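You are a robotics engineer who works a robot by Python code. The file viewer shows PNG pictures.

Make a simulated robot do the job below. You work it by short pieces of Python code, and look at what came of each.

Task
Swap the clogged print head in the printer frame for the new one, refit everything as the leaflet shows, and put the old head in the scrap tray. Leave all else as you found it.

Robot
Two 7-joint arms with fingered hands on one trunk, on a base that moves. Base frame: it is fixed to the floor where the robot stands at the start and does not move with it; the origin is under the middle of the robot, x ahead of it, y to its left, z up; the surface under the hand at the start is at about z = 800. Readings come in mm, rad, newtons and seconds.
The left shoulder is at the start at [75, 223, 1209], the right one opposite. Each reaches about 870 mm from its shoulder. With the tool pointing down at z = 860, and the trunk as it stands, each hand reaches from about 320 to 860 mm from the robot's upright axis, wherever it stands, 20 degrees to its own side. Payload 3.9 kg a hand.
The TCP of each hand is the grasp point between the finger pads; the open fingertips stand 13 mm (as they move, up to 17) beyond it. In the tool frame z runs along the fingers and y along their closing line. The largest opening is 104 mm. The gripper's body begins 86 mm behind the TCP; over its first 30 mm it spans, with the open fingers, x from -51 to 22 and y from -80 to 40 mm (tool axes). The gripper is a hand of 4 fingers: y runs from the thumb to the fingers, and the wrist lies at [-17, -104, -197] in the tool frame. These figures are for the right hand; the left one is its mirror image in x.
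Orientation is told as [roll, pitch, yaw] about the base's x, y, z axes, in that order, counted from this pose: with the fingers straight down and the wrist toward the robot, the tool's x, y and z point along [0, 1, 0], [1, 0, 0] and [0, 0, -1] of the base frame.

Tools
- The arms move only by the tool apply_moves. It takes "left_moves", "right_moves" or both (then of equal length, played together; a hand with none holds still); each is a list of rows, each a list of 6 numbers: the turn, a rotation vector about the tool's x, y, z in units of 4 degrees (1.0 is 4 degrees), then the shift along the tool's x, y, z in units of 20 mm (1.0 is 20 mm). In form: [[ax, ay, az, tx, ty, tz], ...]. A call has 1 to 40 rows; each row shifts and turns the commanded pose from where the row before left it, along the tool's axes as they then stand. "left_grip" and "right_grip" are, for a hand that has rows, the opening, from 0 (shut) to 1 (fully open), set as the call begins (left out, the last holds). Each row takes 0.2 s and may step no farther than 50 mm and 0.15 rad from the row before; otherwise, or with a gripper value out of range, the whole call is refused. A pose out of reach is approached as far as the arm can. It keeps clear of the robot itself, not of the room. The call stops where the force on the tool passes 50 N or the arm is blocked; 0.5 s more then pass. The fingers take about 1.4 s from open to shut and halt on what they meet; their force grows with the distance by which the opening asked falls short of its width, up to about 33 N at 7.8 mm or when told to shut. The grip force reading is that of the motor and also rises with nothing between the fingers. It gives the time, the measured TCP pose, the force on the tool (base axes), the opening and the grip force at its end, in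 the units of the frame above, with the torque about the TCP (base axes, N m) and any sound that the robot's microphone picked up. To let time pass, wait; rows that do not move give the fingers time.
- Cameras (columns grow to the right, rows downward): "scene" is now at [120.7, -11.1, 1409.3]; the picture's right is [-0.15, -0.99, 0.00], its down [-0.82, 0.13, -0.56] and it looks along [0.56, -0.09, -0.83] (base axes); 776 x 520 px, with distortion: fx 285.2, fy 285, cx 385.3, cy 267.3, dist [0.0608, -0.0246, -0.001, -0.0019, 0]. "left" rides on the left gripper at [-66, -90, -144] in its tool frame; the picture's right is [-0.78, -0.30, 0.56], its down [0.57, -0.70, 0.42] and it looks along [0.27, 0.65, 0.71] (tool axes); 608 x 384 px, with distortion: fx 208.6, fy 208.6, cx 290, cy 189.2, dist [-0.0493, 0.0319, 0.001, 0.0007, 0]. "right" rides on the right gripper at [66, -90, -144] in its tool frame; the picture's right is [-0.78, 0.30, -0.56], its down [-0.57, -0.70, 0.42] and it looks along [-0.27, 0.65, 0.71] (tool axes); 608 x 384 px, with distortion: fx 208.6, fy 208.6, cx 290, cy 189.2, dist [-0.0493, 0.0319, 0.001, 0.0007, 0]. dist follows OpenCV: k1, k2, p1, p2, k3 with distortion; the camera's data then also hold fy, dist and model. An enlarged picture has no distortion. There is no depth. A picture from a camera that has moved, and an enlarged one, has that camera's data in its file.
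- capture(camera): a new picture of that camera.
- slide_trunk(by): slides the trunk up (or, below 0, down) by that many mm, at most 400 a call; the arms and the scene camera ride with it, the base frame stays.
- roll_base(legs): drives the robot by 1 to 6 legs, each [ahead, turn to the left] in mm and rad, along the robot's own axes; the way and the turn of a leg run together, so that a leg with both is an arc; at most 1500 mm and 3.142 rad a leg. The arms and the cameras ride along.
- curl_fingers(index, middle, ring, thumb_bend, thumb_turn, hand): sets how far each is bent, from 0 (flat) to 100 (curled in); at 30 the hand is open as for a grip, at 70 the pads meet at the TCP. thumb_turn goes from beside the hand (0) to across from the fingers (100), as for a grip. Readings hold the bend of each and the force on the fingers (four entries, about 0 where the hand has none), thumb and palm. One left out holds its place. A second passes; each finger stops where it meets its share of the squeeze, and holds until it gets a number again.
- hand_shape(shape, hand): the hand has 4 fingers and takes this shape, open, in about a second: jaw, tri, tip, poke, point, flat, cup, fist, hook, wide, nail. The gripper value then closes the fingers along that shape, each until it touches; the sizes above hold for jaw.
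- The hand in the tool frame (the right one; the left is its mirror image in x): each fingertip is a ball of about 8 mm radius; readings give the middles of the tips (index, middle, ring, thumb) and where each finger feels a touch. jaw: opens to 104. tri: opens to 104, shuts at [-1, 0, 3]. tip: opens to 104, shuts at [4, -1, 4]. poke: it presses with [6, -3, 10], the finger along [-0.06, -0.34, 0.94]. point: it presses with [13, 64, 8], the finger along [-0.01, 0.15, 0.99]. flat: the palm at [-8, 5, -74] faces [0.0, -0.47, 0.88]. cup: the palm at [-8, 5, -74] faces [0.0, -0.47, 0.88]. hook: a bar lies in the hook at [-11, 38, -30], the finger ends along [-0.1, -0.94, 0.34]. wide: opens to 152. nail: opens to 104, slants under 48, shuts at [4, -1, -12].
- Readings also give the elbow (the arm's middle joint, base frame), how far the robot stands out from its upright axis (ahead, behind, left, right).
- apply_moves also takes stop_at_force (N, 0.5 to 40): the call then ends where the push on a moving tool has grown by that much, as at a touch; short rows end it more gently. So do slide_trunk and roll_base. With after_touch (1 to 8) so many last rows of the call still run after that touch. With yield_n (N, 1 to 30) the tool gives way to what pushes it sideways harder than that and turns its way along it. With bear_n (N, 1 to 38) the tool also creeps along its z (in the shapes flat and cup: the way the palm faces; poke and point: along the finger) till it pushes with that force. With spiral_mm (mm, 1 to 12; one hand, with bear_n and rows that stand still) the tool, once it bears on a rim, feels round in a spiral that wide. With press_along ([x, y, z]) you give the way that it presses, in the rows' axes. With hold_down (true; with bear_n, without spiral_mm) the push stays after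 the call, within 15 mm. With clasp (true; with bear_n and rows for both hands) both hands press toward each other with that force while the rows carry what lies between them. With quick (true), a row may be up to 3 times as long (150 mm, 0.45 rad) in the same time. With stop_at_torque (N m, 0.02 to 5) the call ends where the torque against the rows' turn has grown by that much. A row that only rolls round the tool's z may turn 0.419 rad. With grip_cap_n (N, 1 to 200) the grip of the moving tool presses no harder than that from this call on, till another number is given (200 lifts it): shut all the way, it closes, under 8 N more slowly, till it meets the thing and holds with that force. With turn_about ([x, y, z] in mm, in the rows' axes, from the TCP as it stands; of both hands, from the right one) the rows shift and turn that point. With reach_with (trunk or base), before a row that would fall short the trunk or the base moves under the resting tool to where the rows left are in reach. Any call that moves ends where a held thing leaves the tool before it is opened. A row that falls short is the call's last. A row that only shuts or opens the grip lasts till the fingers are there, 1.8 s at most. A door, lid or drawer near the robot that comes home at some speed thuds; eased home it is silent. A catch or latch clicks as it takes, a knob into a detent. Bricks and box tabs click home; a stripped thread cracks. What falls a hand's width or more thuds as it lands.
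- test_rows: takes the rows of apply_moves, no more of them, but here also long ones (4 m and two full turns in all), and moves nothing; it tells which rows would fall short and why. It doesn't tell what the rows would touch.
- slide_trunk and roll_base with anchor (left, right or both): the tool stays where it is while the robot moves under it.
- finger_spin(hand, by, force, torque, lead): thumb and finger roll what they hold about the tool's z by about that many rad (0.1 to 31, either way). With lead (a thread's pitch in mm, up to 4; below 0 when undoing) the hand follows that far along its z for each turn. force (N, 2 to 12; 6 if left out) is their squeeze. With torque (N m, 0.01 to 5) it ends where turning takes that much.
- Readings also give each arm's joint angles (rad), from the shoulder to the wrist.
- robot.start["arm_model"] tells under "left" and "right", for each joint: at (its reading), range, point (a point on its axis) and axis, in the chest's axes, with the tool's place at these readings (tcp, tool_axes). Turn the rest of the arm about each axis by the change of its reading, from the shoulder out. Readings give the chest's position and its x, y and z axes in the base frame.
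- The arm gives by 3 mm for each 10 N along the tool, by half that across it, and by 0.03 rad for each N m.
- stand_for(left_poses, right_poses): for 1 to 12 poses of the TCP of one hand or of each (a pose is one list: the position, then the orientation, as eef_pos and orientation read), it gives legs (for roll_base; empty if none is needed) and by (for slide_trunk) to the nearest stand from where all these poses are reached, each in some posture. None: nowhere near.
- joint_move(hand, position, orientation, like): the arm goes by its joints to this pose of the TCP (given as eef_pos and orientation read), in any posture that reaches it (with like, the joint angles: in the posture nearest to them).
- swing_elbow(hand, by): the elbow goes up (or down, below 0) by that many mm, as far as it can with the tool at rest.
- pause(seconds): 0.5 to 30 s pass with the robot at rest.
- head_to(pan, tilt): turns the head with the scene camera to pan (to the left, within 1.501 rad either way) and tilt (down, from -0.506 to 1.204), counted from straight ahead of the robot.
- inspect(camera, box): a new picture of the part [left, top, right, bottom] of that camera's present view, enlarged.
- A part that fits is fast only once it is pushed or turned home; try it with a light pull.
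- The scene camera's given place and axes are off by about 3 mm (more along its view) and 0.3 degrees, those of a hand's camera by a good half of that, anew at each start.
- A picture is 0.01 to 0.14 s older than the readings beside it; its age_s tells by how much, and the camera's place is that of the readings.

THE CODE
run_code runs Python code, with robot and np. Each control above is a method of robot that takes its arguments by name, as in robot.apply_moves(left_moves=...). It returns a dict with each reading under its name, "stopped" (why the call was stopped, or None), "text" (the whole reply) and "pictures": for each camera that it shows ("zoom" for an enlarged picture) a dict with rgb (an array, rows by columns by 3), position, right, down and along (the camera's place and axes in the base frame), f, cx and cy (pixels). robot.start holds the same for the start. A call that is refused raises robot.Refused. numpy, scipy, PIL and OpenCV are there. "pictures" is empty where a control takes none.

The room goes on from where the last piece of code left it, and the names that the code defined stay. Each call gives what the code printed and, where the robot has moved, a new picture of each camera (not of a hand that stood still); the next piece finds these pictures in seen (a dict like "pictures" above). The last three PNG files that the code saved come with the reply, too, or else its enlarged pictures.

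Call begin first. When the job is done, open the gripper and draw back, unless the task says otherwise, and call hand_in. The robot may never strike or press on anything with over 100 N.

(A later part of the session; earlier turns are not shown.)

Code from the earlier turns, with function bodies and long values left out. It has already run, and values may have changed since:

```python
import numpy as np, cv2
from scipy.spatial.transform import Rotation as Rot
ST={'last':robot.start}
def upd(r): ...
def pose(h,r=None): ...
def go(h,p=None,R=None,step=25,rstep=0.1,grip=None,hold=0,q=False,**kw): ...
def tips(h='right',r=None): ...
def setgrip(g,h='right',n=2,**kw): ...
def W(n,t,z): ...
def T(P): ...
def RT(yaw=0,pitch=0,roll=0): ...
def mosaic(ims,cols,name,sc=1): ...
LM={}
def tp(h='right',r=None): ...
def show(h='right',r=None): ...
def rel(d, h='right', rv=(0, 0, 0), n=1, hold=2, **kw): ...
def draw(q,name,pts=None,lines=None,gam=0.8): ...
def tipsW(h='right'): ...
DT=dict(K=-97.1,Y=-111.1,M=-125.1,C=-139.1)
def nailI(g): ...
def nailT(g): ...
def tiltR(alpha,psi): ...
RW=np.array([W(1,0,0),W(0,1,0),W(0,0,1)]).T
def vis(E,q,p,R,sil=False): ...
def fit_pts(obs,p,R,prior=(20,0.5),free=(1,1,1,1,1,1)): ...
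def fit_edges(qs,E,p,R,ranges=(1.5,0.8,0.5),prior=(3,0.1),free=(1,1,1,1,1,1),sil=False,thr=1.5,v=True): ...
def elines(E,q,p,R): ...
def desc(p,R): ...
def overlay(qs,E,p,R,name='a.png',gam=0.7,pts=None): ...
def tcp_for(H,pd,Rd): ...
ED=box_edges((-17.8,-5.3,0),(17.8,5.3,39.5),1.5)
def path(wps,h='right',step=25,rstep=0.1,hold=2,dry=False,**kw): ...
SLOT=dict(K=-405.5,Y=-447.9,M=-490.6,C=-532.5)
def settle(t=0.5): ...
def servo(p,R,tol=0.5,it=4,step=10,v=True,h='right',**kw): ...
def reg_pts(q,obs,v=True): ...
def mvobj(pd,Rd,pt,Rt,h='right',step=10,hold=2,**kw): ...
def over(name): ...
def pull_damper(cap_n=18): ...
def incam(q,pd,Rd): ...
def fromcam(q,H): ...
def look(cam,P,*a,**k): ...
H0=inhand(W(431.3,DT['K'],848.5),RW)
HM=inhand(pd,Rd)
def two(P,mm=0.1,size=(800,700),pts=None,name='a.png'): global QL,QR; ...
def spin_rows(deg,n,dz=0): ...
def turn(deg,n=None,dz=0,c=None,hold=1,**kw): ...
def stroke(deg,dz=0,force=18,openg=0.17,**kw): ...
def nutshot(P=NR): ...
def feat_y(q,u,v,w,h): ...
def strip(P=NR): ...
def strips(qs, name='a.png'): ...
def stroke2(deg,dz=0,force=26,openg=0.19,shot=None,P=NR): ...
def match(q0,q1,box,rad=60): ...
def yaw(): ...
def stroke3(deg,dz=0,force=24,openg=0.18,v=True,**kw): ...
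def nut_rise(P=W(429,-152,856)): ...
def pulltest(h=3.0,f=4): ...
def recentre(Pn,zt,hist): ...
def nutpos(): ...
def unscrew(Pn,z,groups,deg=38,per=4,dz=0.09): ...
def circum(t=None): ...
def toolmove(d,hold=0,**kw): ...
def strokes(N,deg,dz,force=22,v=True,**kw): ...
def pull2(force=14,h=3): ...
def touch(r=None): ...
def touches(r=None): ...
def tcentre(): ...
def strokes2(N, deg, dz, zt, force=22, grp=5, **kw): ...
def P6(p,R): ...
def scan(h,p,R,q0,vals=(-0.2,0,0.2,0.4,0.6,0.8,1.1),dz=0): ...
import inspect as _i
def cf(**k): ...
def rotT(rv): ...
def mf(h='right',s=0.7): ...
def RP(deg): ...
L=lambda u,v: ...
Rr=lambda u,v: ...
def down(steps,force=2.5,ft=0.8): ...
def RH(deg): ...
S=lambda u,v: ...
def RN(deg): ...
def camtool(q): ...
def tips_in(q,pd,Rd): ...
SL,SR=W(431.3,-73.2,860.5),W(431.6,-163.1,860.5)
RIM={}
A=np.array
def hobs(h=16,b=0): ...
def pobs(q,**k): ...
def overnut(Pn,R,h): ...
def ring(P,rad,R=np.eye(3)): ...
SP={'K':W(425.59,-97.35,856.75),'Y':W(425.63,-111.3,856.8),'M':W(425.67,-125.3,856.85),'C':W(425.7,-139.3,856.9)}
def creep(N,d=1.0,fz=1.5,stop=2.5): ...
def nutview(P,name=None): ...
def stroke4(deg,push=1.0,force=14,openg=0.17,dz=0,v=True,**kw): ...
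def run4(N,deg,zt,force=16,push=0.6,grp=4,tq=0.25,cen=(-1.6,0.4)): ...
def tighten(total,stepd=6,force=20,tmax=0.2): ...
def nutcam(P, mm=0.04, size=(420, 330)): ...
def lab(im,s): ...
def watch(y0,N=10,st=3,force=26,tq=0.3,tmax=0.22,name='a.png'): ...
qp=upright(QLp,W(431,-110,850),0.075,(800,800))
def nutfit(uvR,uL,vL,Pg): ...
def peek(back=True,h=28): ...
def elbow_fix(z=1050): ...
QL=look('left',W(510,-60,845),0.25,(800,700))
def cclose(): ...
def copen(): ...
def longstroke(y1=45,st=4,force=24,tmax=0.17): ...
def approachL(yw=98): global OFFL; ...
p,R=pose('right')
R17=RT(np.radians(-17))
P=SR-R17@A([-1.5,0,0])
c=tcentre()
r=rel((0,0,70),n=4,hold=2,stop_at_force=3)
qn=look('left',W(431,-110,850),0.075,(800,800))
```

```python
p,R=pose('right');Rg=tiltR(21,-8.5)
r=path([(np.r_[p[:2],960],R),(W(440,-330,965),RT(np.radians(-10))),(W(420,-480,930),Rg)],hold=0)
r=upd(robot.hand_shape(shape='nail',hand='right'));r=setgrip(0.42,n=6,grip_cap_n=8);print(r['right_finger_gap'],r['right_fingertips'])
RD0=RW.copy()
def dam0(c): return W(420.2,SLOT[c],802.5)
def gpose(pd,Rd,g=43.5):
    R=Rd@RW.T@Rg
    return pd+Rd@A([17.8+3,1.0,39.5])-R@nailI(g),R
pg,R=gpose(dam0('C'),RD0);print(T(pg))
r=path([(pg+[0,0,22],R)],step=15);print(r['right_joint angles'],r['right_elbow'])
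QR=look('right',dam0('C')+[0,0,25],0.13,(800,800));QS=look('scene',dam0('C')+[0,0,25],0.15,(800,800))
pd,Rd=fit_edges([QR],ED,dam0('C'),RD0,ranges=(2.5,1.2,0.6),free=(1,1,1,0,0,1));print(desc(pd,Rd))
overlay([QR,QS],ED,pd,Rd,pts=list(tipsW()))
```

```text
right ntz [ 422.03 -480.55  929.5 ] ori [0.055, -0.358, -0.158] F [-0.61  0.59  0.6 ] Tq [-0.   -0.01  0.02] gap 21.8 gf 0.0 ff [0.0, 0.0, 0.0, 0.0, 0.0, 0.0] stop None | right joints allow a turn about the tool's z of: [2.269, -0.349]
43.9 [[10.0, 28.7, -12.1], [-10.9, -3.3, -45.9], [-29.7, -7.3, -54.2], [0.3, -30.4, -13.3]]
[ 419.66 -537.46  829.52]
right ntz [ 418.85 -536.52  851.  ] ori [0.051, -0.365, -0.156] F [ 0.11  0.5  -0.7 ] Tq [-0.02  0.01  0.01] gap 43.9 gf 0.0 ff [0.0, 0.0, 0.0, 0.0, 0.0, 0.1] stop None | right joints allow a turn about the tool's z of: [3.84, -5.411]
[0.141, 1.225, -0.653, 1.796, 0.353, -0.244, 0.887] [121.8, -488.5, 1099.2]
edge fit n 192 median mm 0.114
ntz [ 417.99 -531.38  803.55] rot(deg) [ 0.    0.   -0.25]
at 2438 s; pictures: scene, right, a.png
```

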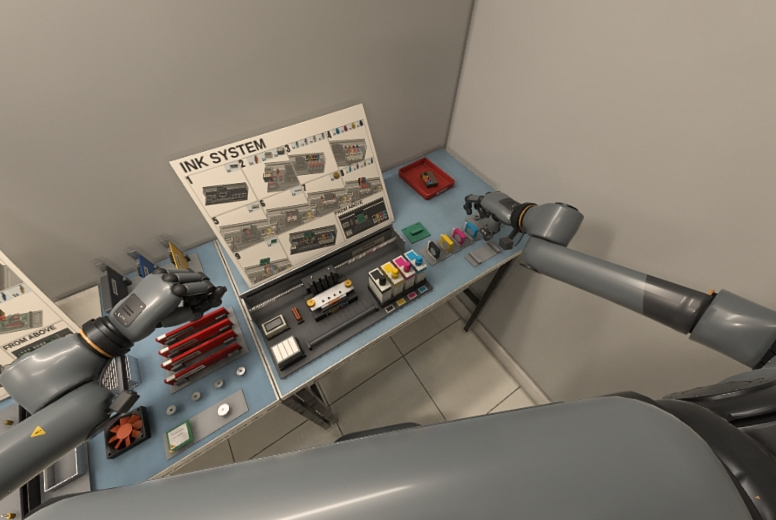

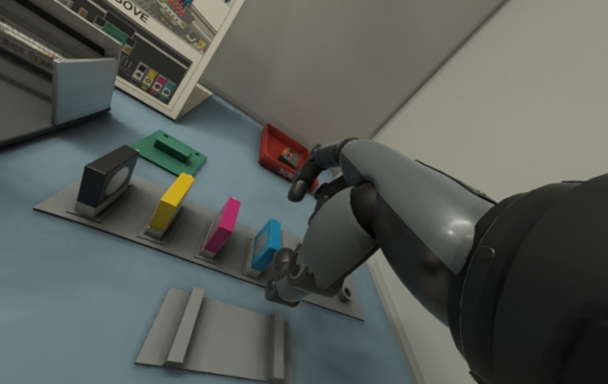

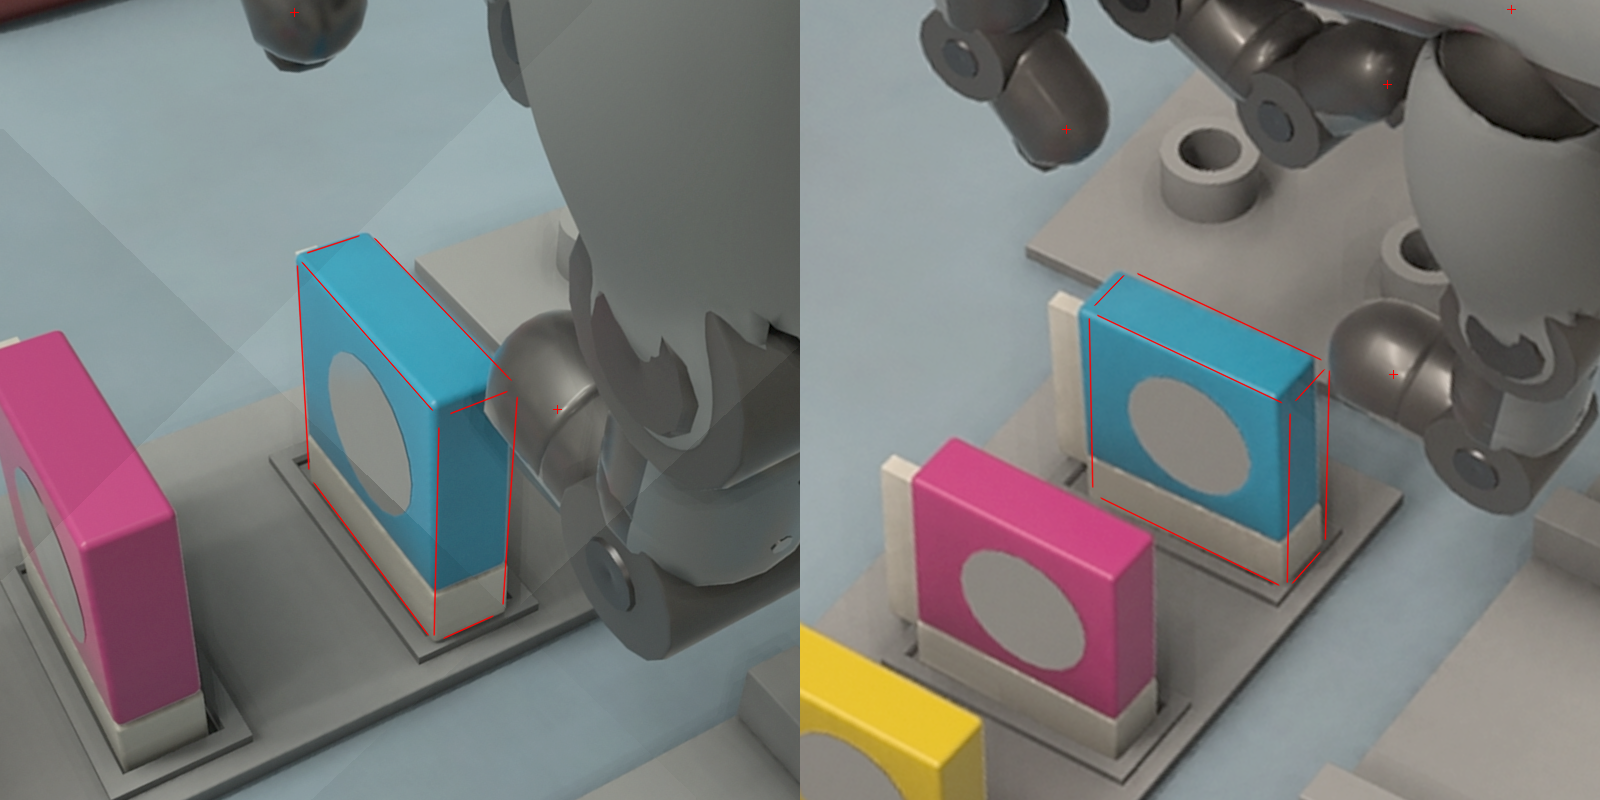

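```python
for nm in('HY','HM','H0','H2'):
    H=globals()[nm]
    try:
        print(nm,np.round(H[0],1),'tool in damper frame',np.round(-H[1].T@H[0],1),np.round(np.degrees(Rot.from_matrix(H[1].T).as_euler('xyz')),1))
    except Exception as e: print(nm,H)
print('plan',np.round(RD0.T@(pg-dam0('C')),1),np.round(np.degrees(Rot.from_matrix(RD0.T@R).as_euler('xyz')),1))
print('nailI in damper frame',RD0.T@(pg+R@nailI(43.5)-dam0('C')),'nailT',RD0.T@(pg+R@nailT(43.5)-dam0('C')))
for nm in('HY','HM'):
    H=globals()[nm];print(nm,'nails at 36',H[1].T@(nailI(34)-H[0]),H[1].T@(nailT(34)-H[0]))
pd2,Rd2=fit_edges([QR,QS],ED,dam0('C'),RD0,ranges=(2.5,1.2,0.6),free=(1,1,1,0,0,1));print(desc(pd2,Rd2))
```

```text
HY [-0.1 -7.  29.6] tool in damper frame [-1.7 -2.6 30.2] [164.2  -5.6  82.3]
HM [  1.6 -10.7  26.4] tool in damper frame [ 1.5 -3.6 28.3] [161.8  -3.5  82.4]
H0 [  2.4 -12.8  25.3] tool in damper frame [ 2.1 -4.5 28. ] [158.8  -3.5  81.4]
H2 [-0.1 -7.  29.6] tool in damper frame [-1.7 -2.6 30.2] [164.2  -5.6  82.3]
plan [-0.5 -5.  27. ] [159.2  -3.   82.1]
nailI in damper frame [20.8  1.  39.5] nailT [-24.51  -0.64  22.  ]
HY nails at 36 [15.98  3.64 39.99] [-21.55   0.92  28.66]
HM nails at 36 [18.82  3.09 38.45] [-18.29  -0.05  25.88]
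edge fit n 365 median mm 0.177
ntz [ 419.68 -532.24  801.97] rot(deg) [0.   0.   0.33]
at 2438 s; pictures: none, as the robot has not moved
```

```python
pg,R=gpose(W(419.7,-532.0,802.5),RD0)
r=go('right',pg,R,step=5,hold=2,q=True,stop_at_force=2);show();print(touches())
def touchdown(N=10,d=0.7,th=0.3):
    for i in range(N):
        r=ST['last']
        if max(r['right_finger forces'])>th or r['stopped']: break
        r=rel((0,0,-d),hold=2)
    print('down',i,tp()[0],r['right_finger forces'],touches());return r
r=touchdown()
QR=look('right',dam0('C')+[0,0,28],0.12,(800,800));QS=look('scene',dam0('C')+[0,0,28],0.12,(800,800))
pd,Rd=fit_edges([QR,QS],ED,pd2,Rd2,ranges=(2,1,0.5),free=(1,1,1,0,0,1));print(desc(pd,Rd))
pt1,Rt1=camtool(QR);print('tool in damper',Rd.T@(pt1-pd),'nails',Rd.T@(pt1+Rt1@nailI(43.5)-pd),Rd.T@(pt1+Rt1@nailT(43.5)-pd))
overlay([QR,QS],ED,pd,Rd)
```

```text
right ntz [ 420.71 -537.77  830.5 ] ori [0.062, -0.363, -0.159] F [ 0.81 -0.9   0.  ] Tq [ 0.03 -0.01  0.05] gap 43.9 gf 0.1 ff [0.0, 0.0, 0.0, 0.0, 0.0, 0.0] stop None | right joints allow a turn about the tool's z of: [3.665, -5.411]
[None, None, None, None]
down 9 [ 420.99 -537.13  822.6 ] [2.5, 0.0, 0.1, 0.0, 0.0, 0.0] [[9.6, 25.0, -3.5], None, None, None]
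edge fit n 267 median mm 0.187
ntz [ 421.1  -532.45  801.95] rot(deg) [0.   0.   0.89]
tool in damper [ 0.37 -5.08 21.24] nails [21.77  0.56 33.77] [-23.53  -0.44  16.19]
at 2447 s; pictures: scene, right, a.png
```

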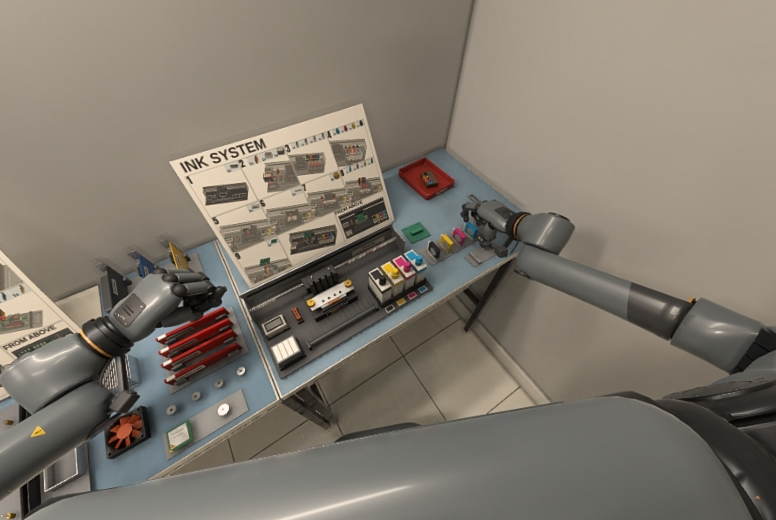

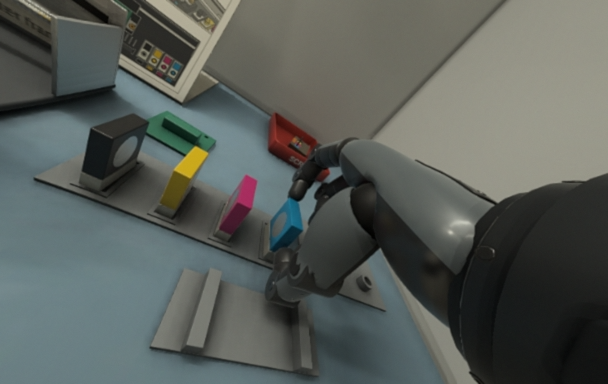

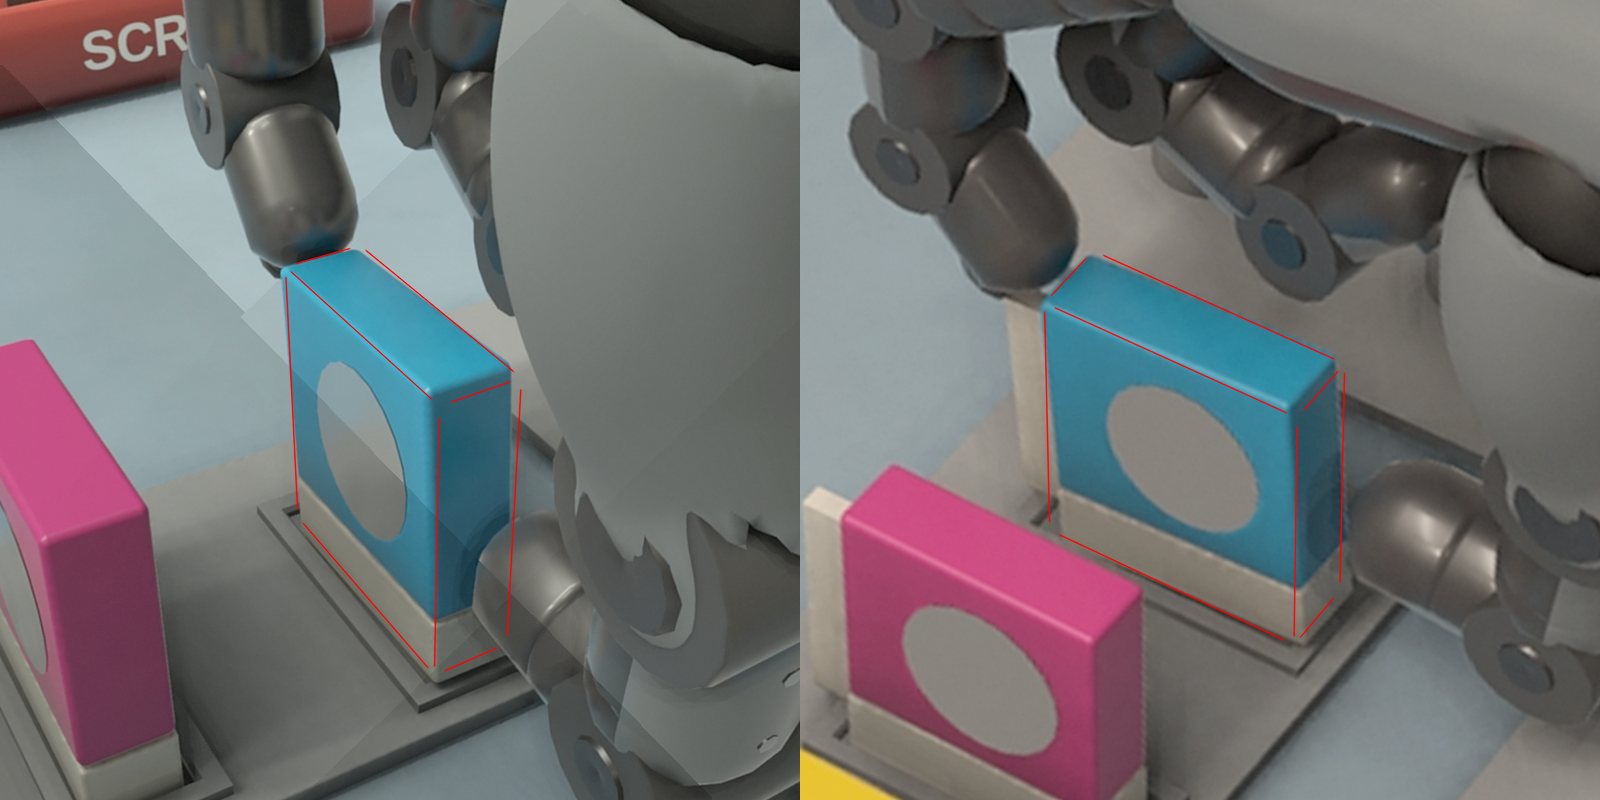

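```python
import inspect as _i
print(tp())
```

```text
(array([ 420.99, -537.13,  822.6 ]), array([ 0.06, -0.36, -0.16]))
at 2447 s; pictures: none, as the robot has not moved
```

```python
r=rel((0,0,2.0),hold=3);show();print(touches(),tips())
print(HM,H0)
q=look('right',W(421,-532,825),0.12,(800,700))
overlay([q],ED,pd,Rd)
```

```text
right ntz [ 420.12 -536.86  823.  ] ori [0.062, -0.363, -0.159] F [ 0.43 -0.51  0.1 ] Tq [ 0.    0.   -0.03] gap 43.9 gf 0.1 ff [0.0, 0.0, 0.0, 0.1, 0.1, 0.0] stop None | right joints allow a turn about the tool's z of: [3.665, -5.411]
[None, None, None, None] [[ 10.   28.7 -12.1]
 [-10.9  -3.3 -45.9]
 [-29.7  -7.3 -54.2]
 [  0.1 -30.  -12.8]]
(array([  1.58, -10.69,  26.44]), array([[ 0.13,  0.99,  0.06],
       [ 0.94, -0.15,  0.31],
       [ 0.32,  0.02, -0.95]])) (array([  2.39, -12.8 ,  25.28]), array([[ 0.15,  0.99,  0.06],
       [ 0.92, -0.16,  0.36],
       [ 0.37,  0.  , -0.93]]))
at 2449 s; pictures: scene, a.png
```

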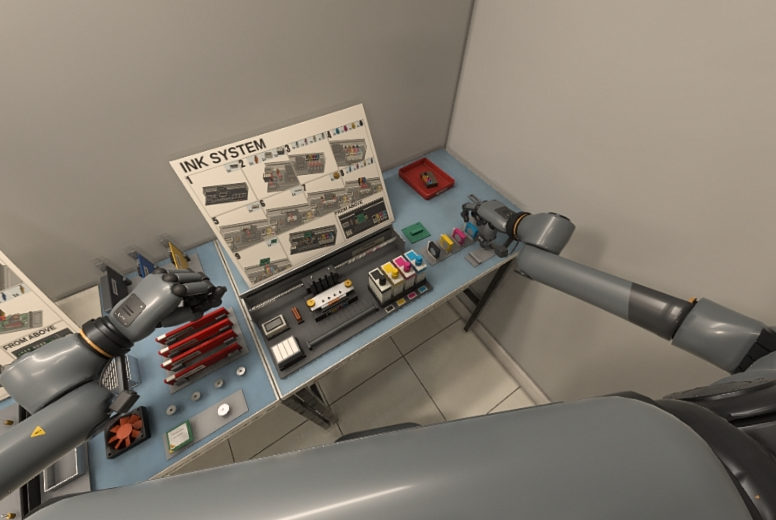

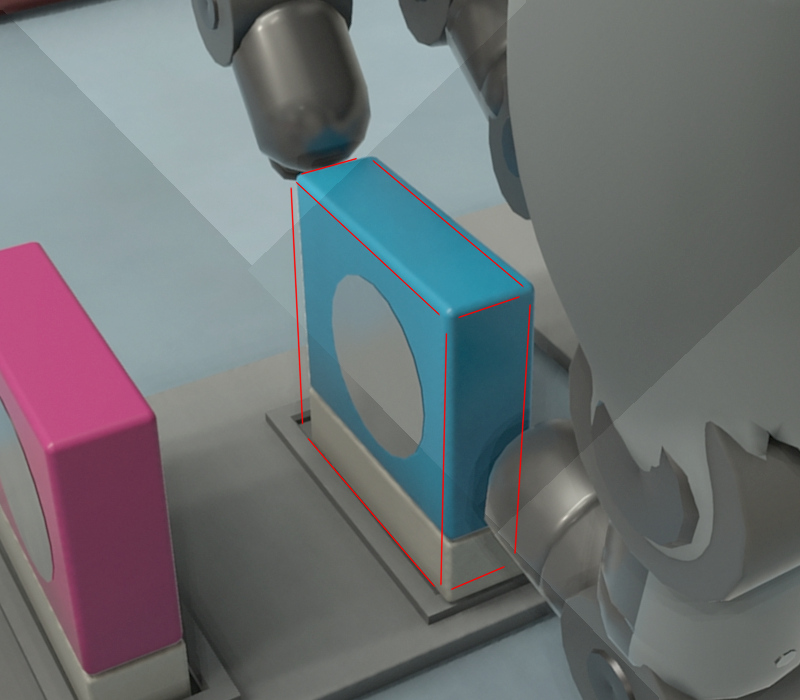

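```python
p1,R1=fit_edges([q],ED,pd+W(0,-0.8,0),Rd,ranges=(1.5,0.8,0.5),free=(1,1,0,0,0,1))
print(T(p1),desc(p1,R1) if callable(desc) else '')
pt_,Rt_=camtool(q)
print('tool in damper',R1.T@(pt_-p1))
for g in (43.9,36,33): print(g,'nailI',R1.T@(pt_+Rt_@nailI(g)-p1),'nailT',R1.T@(pt_+Rt_@nailT(g)-p1))
overlay([q],ED,p1,R1)
print(ED)
```

```text
edge fit n 158 median mm 0.158
[ 421.26 -533.55  801.95] ntz [ 421.26 -533.55  801.95] rot(deg) [0.   0.   0.59]
tool in damper [-0.4  -4.25 22.88]
43.9 nailI [21.13  1.45 35.53] nailT [-24.49   0.33  17.7 ]
36 nailI [17.5   2.07 34.12] nailT [-20.86  -0.29  19.11]
33 nailI [16.12  2.3  33.58] nailT [-19.48  -0.52  19.65]
[(array([-16.3,  -5.3,   0. ]), array([16.3, -5.3,  0. ]), array([ 0., -1.,  0.]), array([ 0.,  0., -1.])), (array([-16.3,  -5.3,  39.5]), array([16.3, -5.3, 39.5]), array([ 0., -1.,  0.]), array([0., 0., 1.])), (array([-16.3,   5.3,   0. ]), array([16.3,  5.3,  0. ]), array([0., 1., 0.]), array([ 0.,  0., -1.])), (array([-16.3,   5.3,  39.5]), array([16.3,  5.3, 39.5]), array([0., 1., 0.]), array([0., 0., 1.])), (array([-17.8,  -3.8,   0. ]), array([-17.8,   3.8,   0. ]), array([-1.,  0.,  0.]), array([ 0.,  0., -1.])), (array([-17.8,  -3.8,  39.5]), array([-17.8,   3.8,  39.5]), array([-1.,  0.,  0.]), array([0., 0., 1.])), (array([17.8, -3.8,  0. ]), array([17.8,  3.8,  0. ]), array([1., 0., 0.]), array([ 0.,  0., -1.])), (array([17.8, -3.8, 39.5]), array([17.8,  3.8, 39.5]), array([1., 0., 0.]), array([0., 0., 1.])), (array([-17.8,  -5.3,   1.5]), array([-17.8,  -5.3,  38. ]), array([-1.,  0.,  0.]), array([ 0., -1.,  0.])), (array([-17.8,   5.3,   1.5]), array([-17.8,   5.3,  38. ]), array([-1.,  0.,  0.]), array([0., 1., 0.])), (array([17.8, -5.3,  1.5]), array([17.8, -5.3, 38. ]), array([1., 0., 0.]), array([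 0., -1.,  0.])), (array([17.8,  5.3,  1.5]), array([17.8,  5.3, 38. ]), array([1., 0., 0.]), array([0., 1., 0.]))]
at 2449 s; pictures: a.png
```

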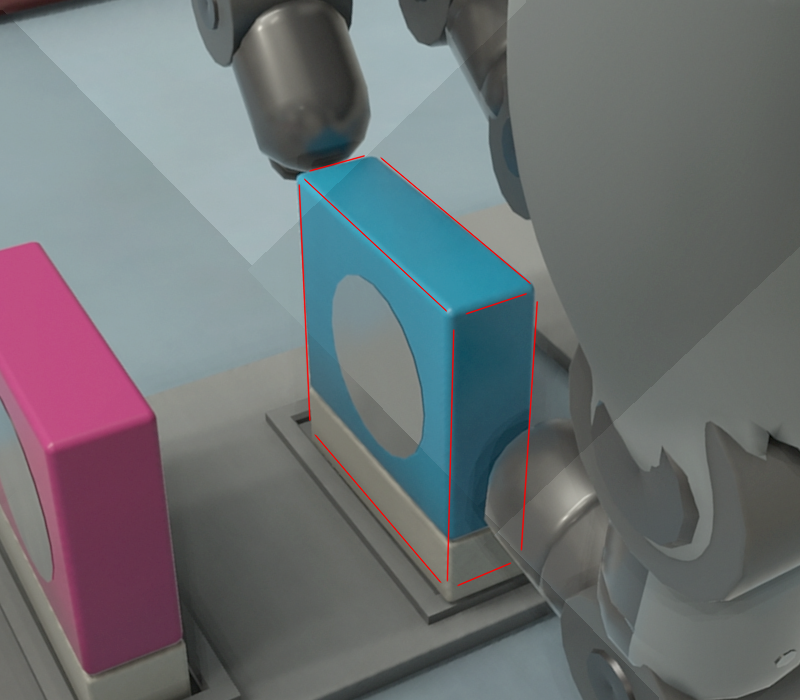

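```python
pd,Rd=p1,R1
r=rel((1.2,-0.6,2.2),hold=3);show()
r=setgrip(0.0,n=6,grip_cap_n=8);show();print(touches())
r=setgrip(0.0,n=3,grip_cap_n=13);show();print(touches(),tips())
q=look('right',W(421,-532,825),0.12,(800,700))
p1,R1=fit_edges([q],ED,pd,Rd,ranges=(2,1,0.5))
print(desc(p1,R1))
pt_,Rt_=camtool(q)
print('tool in damper',R1.T@(pt_-p1))
overlay([q],ED,p1,R1)
```

```text
right ntz [ 421.91 -539.27  826.1 ] ori [0.062, -0.363, -0.159] F [ 0.28 -0.12 -0.2 ] Tq [ 0.    0.01 -0.01] gap 43.9 gf 0.2 ff [0.0, 0.0, 0.1, 0.0, 0.0, 0.0] stop None | right joints allow a turn about the tool's z of: [3.665, -5.411]
right ntz [ 421.75 -538.88  826.6 ] ori [0.062, -0.363, -0.159] F [-0.28 -0.64  2.7 ] Tq [0.03 0.03 0.02] gap 34.3 gf 5.1 ff [5.5, 0.0, 0.0, 0.1, 5.1, 0.1] stop None | right joints allow a turn about the tool's z of: [3.665, -5.411]
[[9.6, 19.3, -8.6], None, None, [3.3, -22.2, -3.9]]
right ntz [ 421.75 -538.88  826.6 ] ori [0.062, -0.363, -0.157] F [ 0.94 -0.85  2.7 ] Tq [0.04 0.02 0.05] gap 34.3 gf 5.0 ff [5.5, 0.0, 0.1, 0.1, 5.0, 0.0] stop None | right joints allow a turn about the tool's z of: [3.665, -5.411]
[[9.8, 19.7, -8.3], None, None, [2.4, -22.0, -4.9]] [[  8.2  23.7 -11.8]
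 [-10.5  -2.7 -52.2]
 [-30.4  -5.7 -58.9]
 [ -0.1 -27.2 -13.1]]
edge fit n 171 median mm 0.077
ntz [ 419.35 -531.62  803.39] rot(deg) [0.32 2.33 0.35]
tool in damper [ 2.49 -6.75 25.07]
at 2452 s; pictures: scene, right, a.png
```

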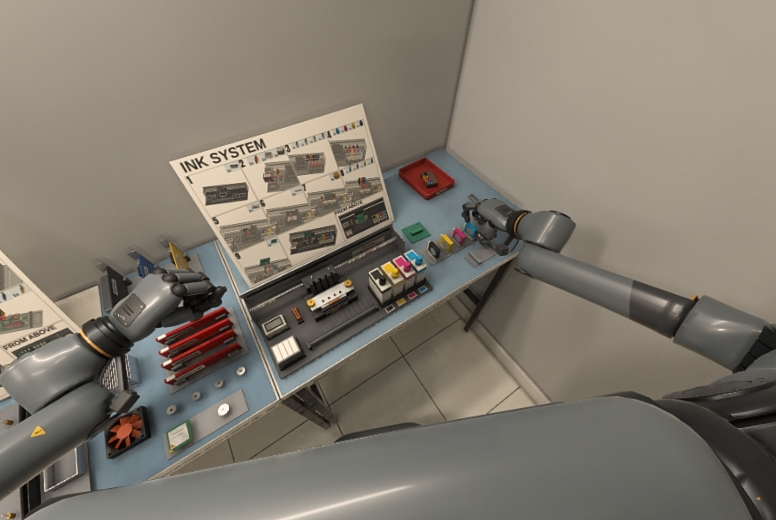

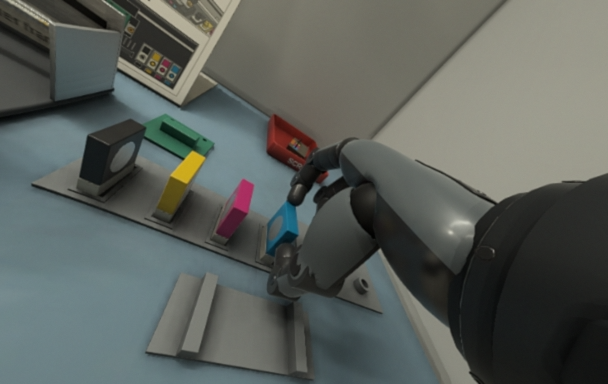

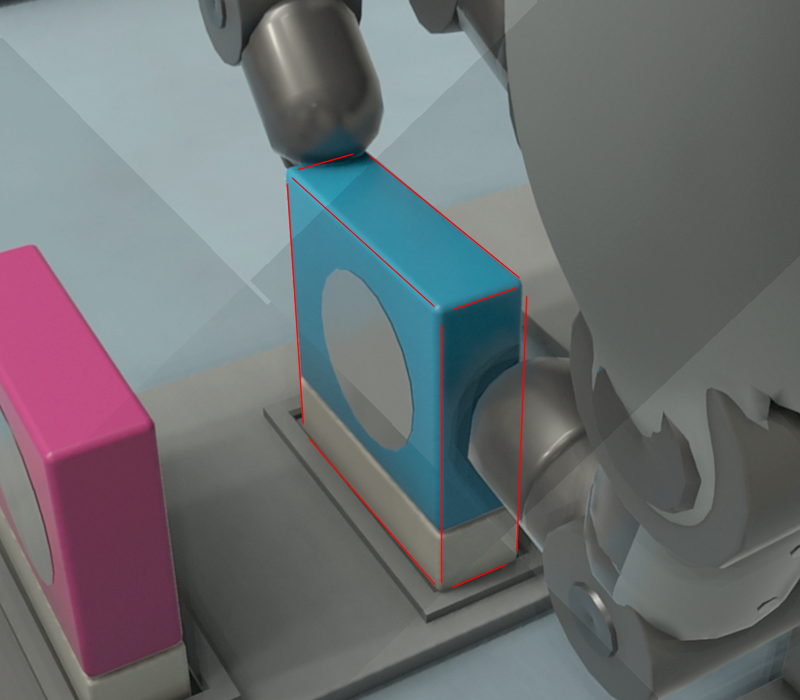

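```python
for i in range(2):
    r=rel((0,0,1.5),hold=3);show();print(touches(),tips()[[0,3]])
q=look('right',W(421,-532,825),0.12,(800,700))
p1,R1=fit_edges([q],ED,p1+A([0,0,2]),Rd,ranges=(2,1,0.5))
print(desc(p1,R1))
pt_,Rt_=camtool(q)
print('tool in damper',R1.T@(pt_-p1))
overlay([q],ED,p1,R1)
```

```text
right ntz [ 422.52 -537.36  829.8 ] ori [0.062, -0.363, -0.159] F [-0.1  -0.72  2.  ] Tq [ 0.03 -0.   -0.02] gap 33.5 gf 5.3 ff [4.3, 0.1, 0.0, 0.0, 3.6, 0.1] stop None | right joints allow a turn about the tool's z of: [3.665, -5.411]
[[8.7, 18.2, -5.9], None, None, [1.5, -19.9, -4.6]] [[  9.2  23.4 -11.8]
 [  0.8 -26.7 -13.6]]
right ntz [ 422.38 -537.19  830.1 ] ori [0.062, -0.363, -0.159] F [-0.24  0.21  2.1 ] Tq [ 0.05 -0.02  0.  ] gap 32.1 gf 10.4 ff [8.1, 0.0, 0.0, 0.1, 6.9, 0.0] stop None | right joints allow a turn about the tool's z of: [3.665, -5.411]
[[6.7, 17.9, -5.9], None, None, [2.8, -19.9, -4.2]] [[  9.2  23.4 -11.8]
 [  0.8 -26.7 -13.6]]
edge fit n 167 median mm 0.059
ntz [ 419.76 -530.76  803.32] rot(deg) [0.26 0.12 0.64]
tool in damper [ 2.79 -6.34 26.92]
at 2454 s; pictures: scene, a.png
```

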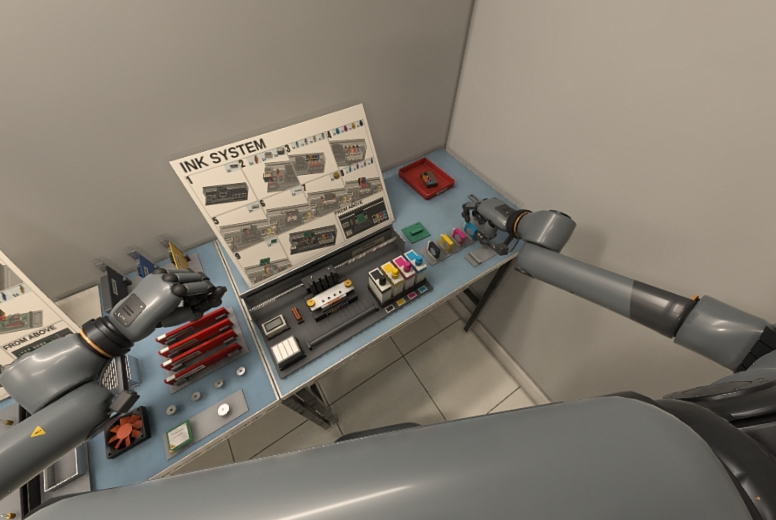

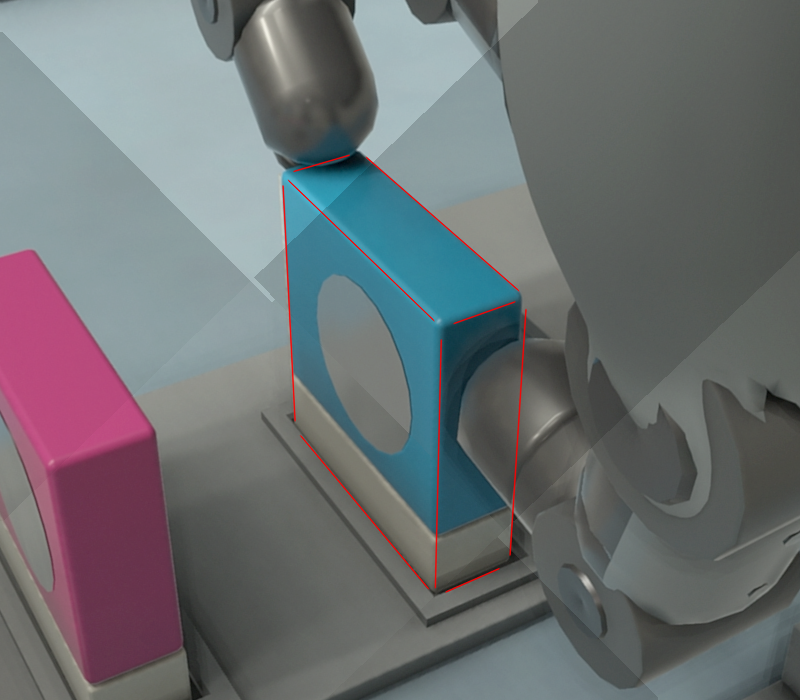

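```python
for i in range(3):
    r=rel((0,0,2),hold=2);show();print(touches())
    if r['right_finger_gap']<29: break
q=look('right',W(421,-532,830),0.12,(800,700))
p1,R1=fit_edges([q],ED,p1+A([0,0,5]),R1,ranges=(2.5,1.2,0.5))
print(desc(p1,R1))
pt_,Rt_=camtool(q)
print('tool in damper',R1.T@(pt_-p1))
overlay([q],ED,p1,R1)
```

```text
right ntz [ 421.91 -536.76  831.7 ] ori [0.062, -0.363, -0.159] F [-0.72  0.1   0.4 ] Tq [-0.   -0.03  0.  ] gap 30.5 gf 12.5 ff [11.0, 0.1, 0.0, 0.0, 10.2, 0.0] stop None | right joints allow a turn about the tool's z of: [3.665, -5.411]
[[4.1, 17.3, -4.1], None, None, [1.6, -20.1, -4.9]]
right ntz [ 421.73 -537.67  835.  ] ori [0.062, -0.363, -0.159] F [ 0.17  0.14 -0.1 ] Tq [0.03 0.01 0.01] gap 30.3 gf 12.6 ff [11.0, 0.1, 0.0, 0.0, 10.1, 0.0] stop None | right joints allow a turn about the tool's z of: [3.665, -5.411]
[[5.4, 17.5, -3.0], None, None, [1.4, -21.1, -4.8]]
right ntz [ 420.61 -538.49  835.3 ] ori [0.062, -0.363, -0.159] F [-0.25  0.43  0.3 ] Tq [-0.01  0.   -0.01] gap 30.3 gf 12.6 ff [11.0, 0.0, 0.0, 0.1, 10.1, 0.0] stop None | right joints allow a turn about the tool's z of: [3.665, -5.411]
[[4.7, 18.8, -3.8], None, None, [1.7, -21.1, -3.9]]
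edge fit n 156 median mm 0.12
ntz [ 410.05 -526.39  813.24] rot(deg) [ 3.96  4.36 -2.41]
tool in damper [12.15 -9.88 24.96]
at 2457 s; pictures: scene, right, a.png
```

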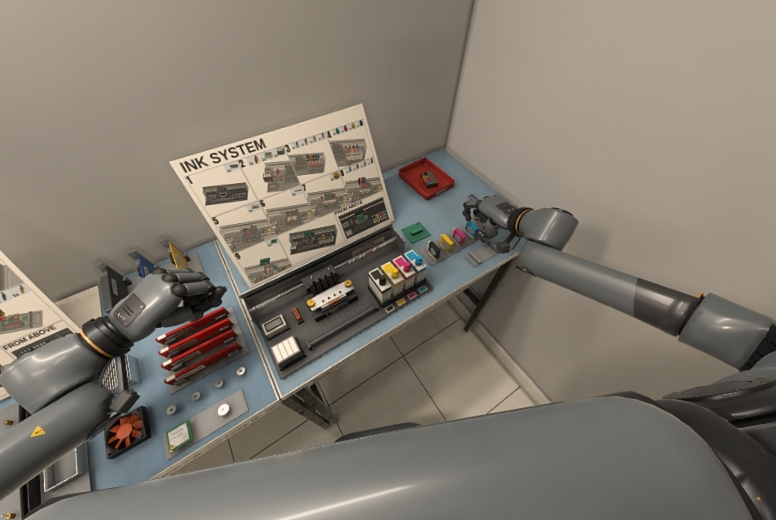

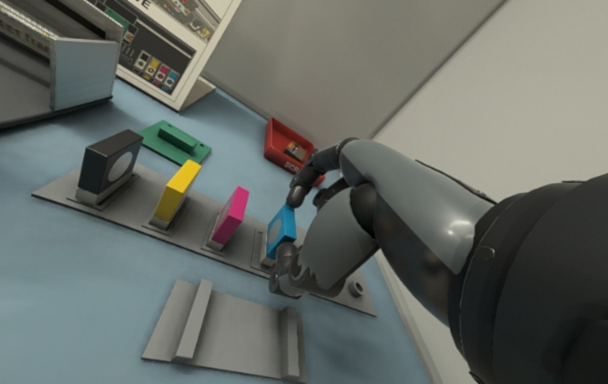

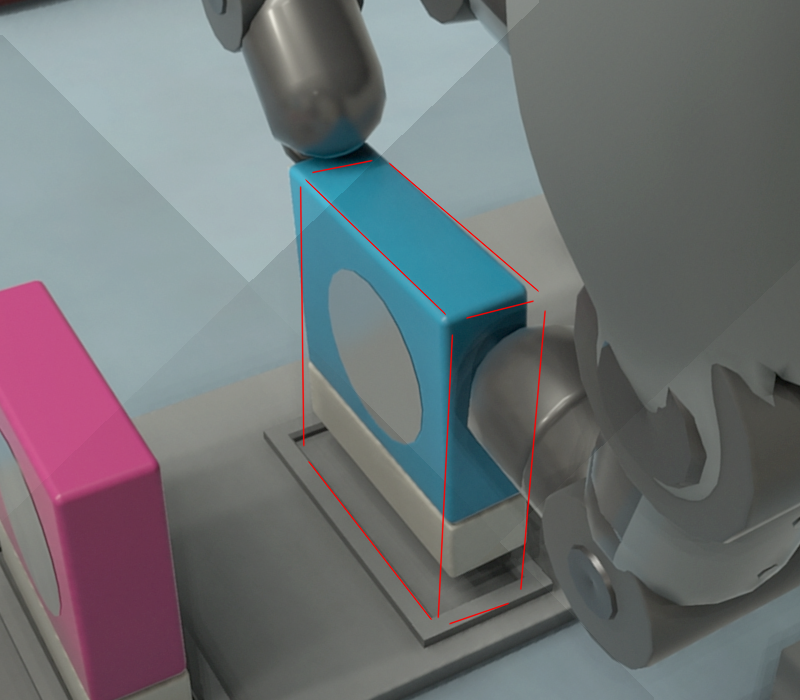

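```python
obs=[(q,(-17.8,5.3,39.5),A([443,319])),(q,(17.8,5.3,39.5),A([289,167])),(q,(-17.8,-5.3,39.5),A([528,290])),(q,(-17.8,5.3,0),A([452,579])),(q,(17.8,5.3,0),A([311,412]))]
p1,R1=fit_pts(obs,pd+A([0,0,5]),Rd)
print(desc(p1,R1))
p1,R1=fit_edges([q],ED,p1,R1,ranges=(0.8,0.5),prior=(1,0.03))
print(desc(p1,R1))
pt_,Rt_=camtool(q)
print('tool in damper',R1.T@(pt_-p1))
print('nailI',R1.T@(pt_+Rt_@A([4.7,18.3,-3.8])-p1),'nailT',R1.T@(pt_+Rt_@A([1.6,-21,-4.3])-p1))
print('balls',(R1.T@((pt_+tips()@Rt_.T)-p1).T).T)
overlay([q],ED,p1,R1)
```

```text
pt rms mm 0.16
ntz [ 421.66 -534.21  808.13] rot(deg) [-2.52 -0.17  0.47]
edge fit n 164 median mm 0.048
ntz [ 421.77 -534.53  807.94] rot(deg) [-2.87 -0.62  0.75]
tool in damper [ 2.04 -5.39 28.26]
nailI [18.33 -4.19 38.49] nailT [-18.64  -0.31  25.36]
balls [[ 19.92  -0.84  46.84]
 [-21.05 -17.89  79.29]
 [-28.99 -36.76  82.54]
 [-25.95  -2.21  30.75]]
at 2457 s; pictures: a.png
```

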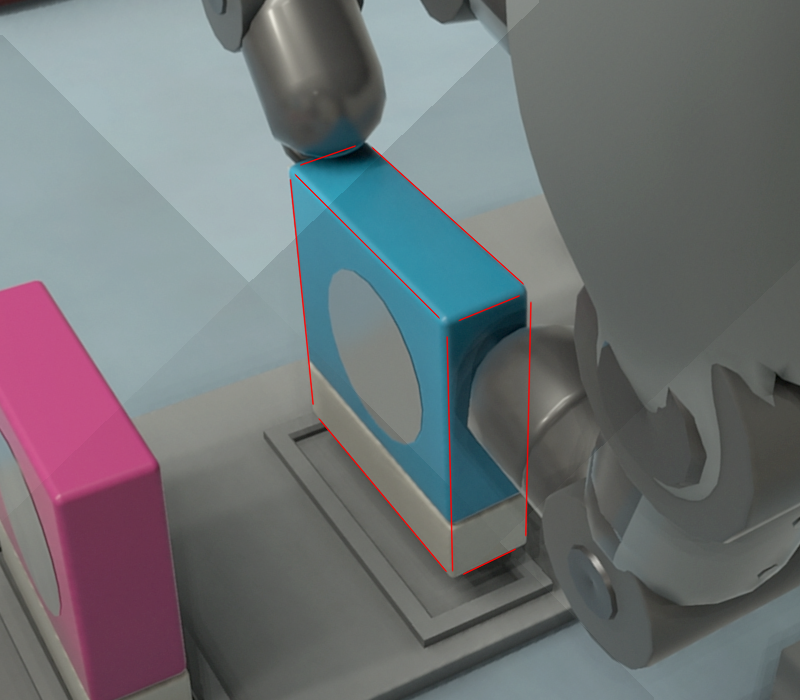

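```python
HC=(Rt_.T@(p1-pt_),Rt_.T@R1)
print(HC)
p,R=pose('right')
pa=p+A([0,0,122])
pb,Rb=tcp_for(HC,W(425,DT['C'],930),RD0)
print(T(pa),T(pb),desc(pb,Rb))
r=path([(pa,R)],step=10)
print(touches())
if r['right_finger_gap']>29:
    r=path([(pb,Rb)],step=14);print(touches())
```

```text
(array([  2.04, -12.39,  25.97]), array([[ 0.15,  0.98,  0.1 ],
       [ 0.92, -0.18,  0.34],
       [ 0.35,  0.05, -0.94]]))
[ 420.61 -538.49  957.3 ] [ 427.04 -144.49  958.26] ntz [ 427.04 -144.49  958.26] rot(deg) [127.6  107.6   25.68]
right ntz [ 422.2  -538.09  958.6 ] ori [0.062, -0.363, -0.159] F [-0.12 -0.28 -0.3 ] Tq [ 0.03  0.01 -0.01] gap 30.1 gf 13.5 ff [11.8, 0.1, 0.0, 0.1, 11.0, 0.0] stop None | right joints allow a turn about the tool's z of: [2.443, -0.175]
[[4.9, 18.7, -4.3], None, None, [0.2, -20.2, -3.3]]
right ntz [ 425.12 -143.77  958.6 ] ori [0.107, -0.348, -0.182] F [ 0.13  0.05 -0.7 ] Tq [ 0.01  0.01 -0.02] gap 30.1 gf 13.2 ff [12.0, 0.0, 0.0, 0.0, 10.9, 0.0] stop None | right joints allow a turn about the tool's z of: [1.047, -5.934]
[[5.0, 18.7, -4.0], None, None, [-0.5, -20.3, -3.8]]
at 2466 s; pictures: scene, right
```

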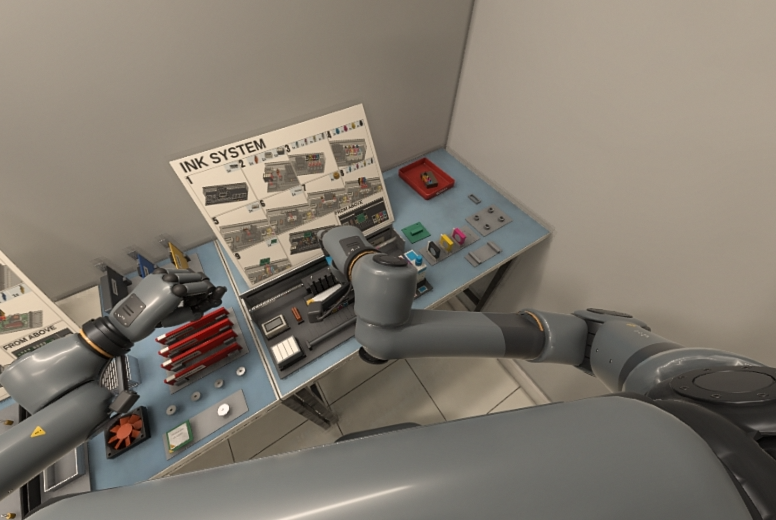

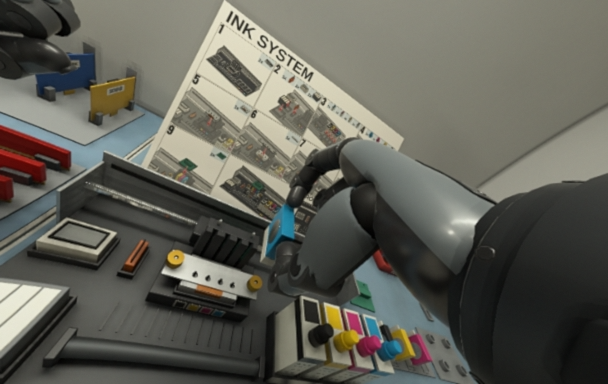

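```python
pb,Rb=tcp_for(HC,W(430,DT['C'],897),RD0)
r=go('right',pb,Rb,step=8,hold=3,q=True,stop_at_force=4);show()
two(W(438,-130,895),0.14,(800,800))
pt_,Rt_=camtool(QR);p1,R1=pt_+Rt_@HC[0],Rt_@HC[1]
print(desc(p1,R1))
overlay([QR,QL],ED,p1,R1,pts=list(SP.values())+[RIM[k] for k in RIM])
print({k:T(v) for k,v in SP.items()},{k:T(v) for k,v in RIM.items()},{k:T(v) for k,v in LM.items()})
```

```text
right ntz [ 433.65 -144.97  925.3 ] ori [0.119, -0.343, -0.193] F [-0.34 -0.29 -0.2 ] Tq [ 0.04 -0.03  0.01] gap 30.0 gf 13.3 ff [12.2, 0.0, 0.0, 0.0, 11.1, 0.0] stop None | right joints allow a turn about the tool's z of: [1.222, -1.571]
ntz [ 432.   -140.41  897.12] rot(deg) [ 0.31  0.21 -0.17]
{'K': array([425.59, -97.35, 856.75]), 'Y': array([ 425.63, -111.3 ,  856.8 ]), 'M': array([ 425.67, -125.3 ,  856.85]), 'C': array([ 425.7, -139.3,  856.9])} {'FL': array([410.39, -86.26, 837.51]), 'FR': array([ 410.84, -150.85,  837.59]), 'BR': array([ 452.3 , -151.15,  836.91]), 'BL': array([452.37, -86.55, 837.5 ])} {'pinL': array([465.43, -98.07, 897.28]), 'pinR': array([ 465.46, -138.03,  897.68]), 'studR': array([ 431.64, -163.11,  860.41]), 'studL': array([431.26, -73.22, 860.51]), 'cBR': array([ 471.07, -148.75,  894.32]), 'cFR': array([ 414.36, -148.62,  893.98]), 'cFL': array([414.13, -87.39, 892.49])}
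at 2468 s; pictures: scene, right, a.png
```

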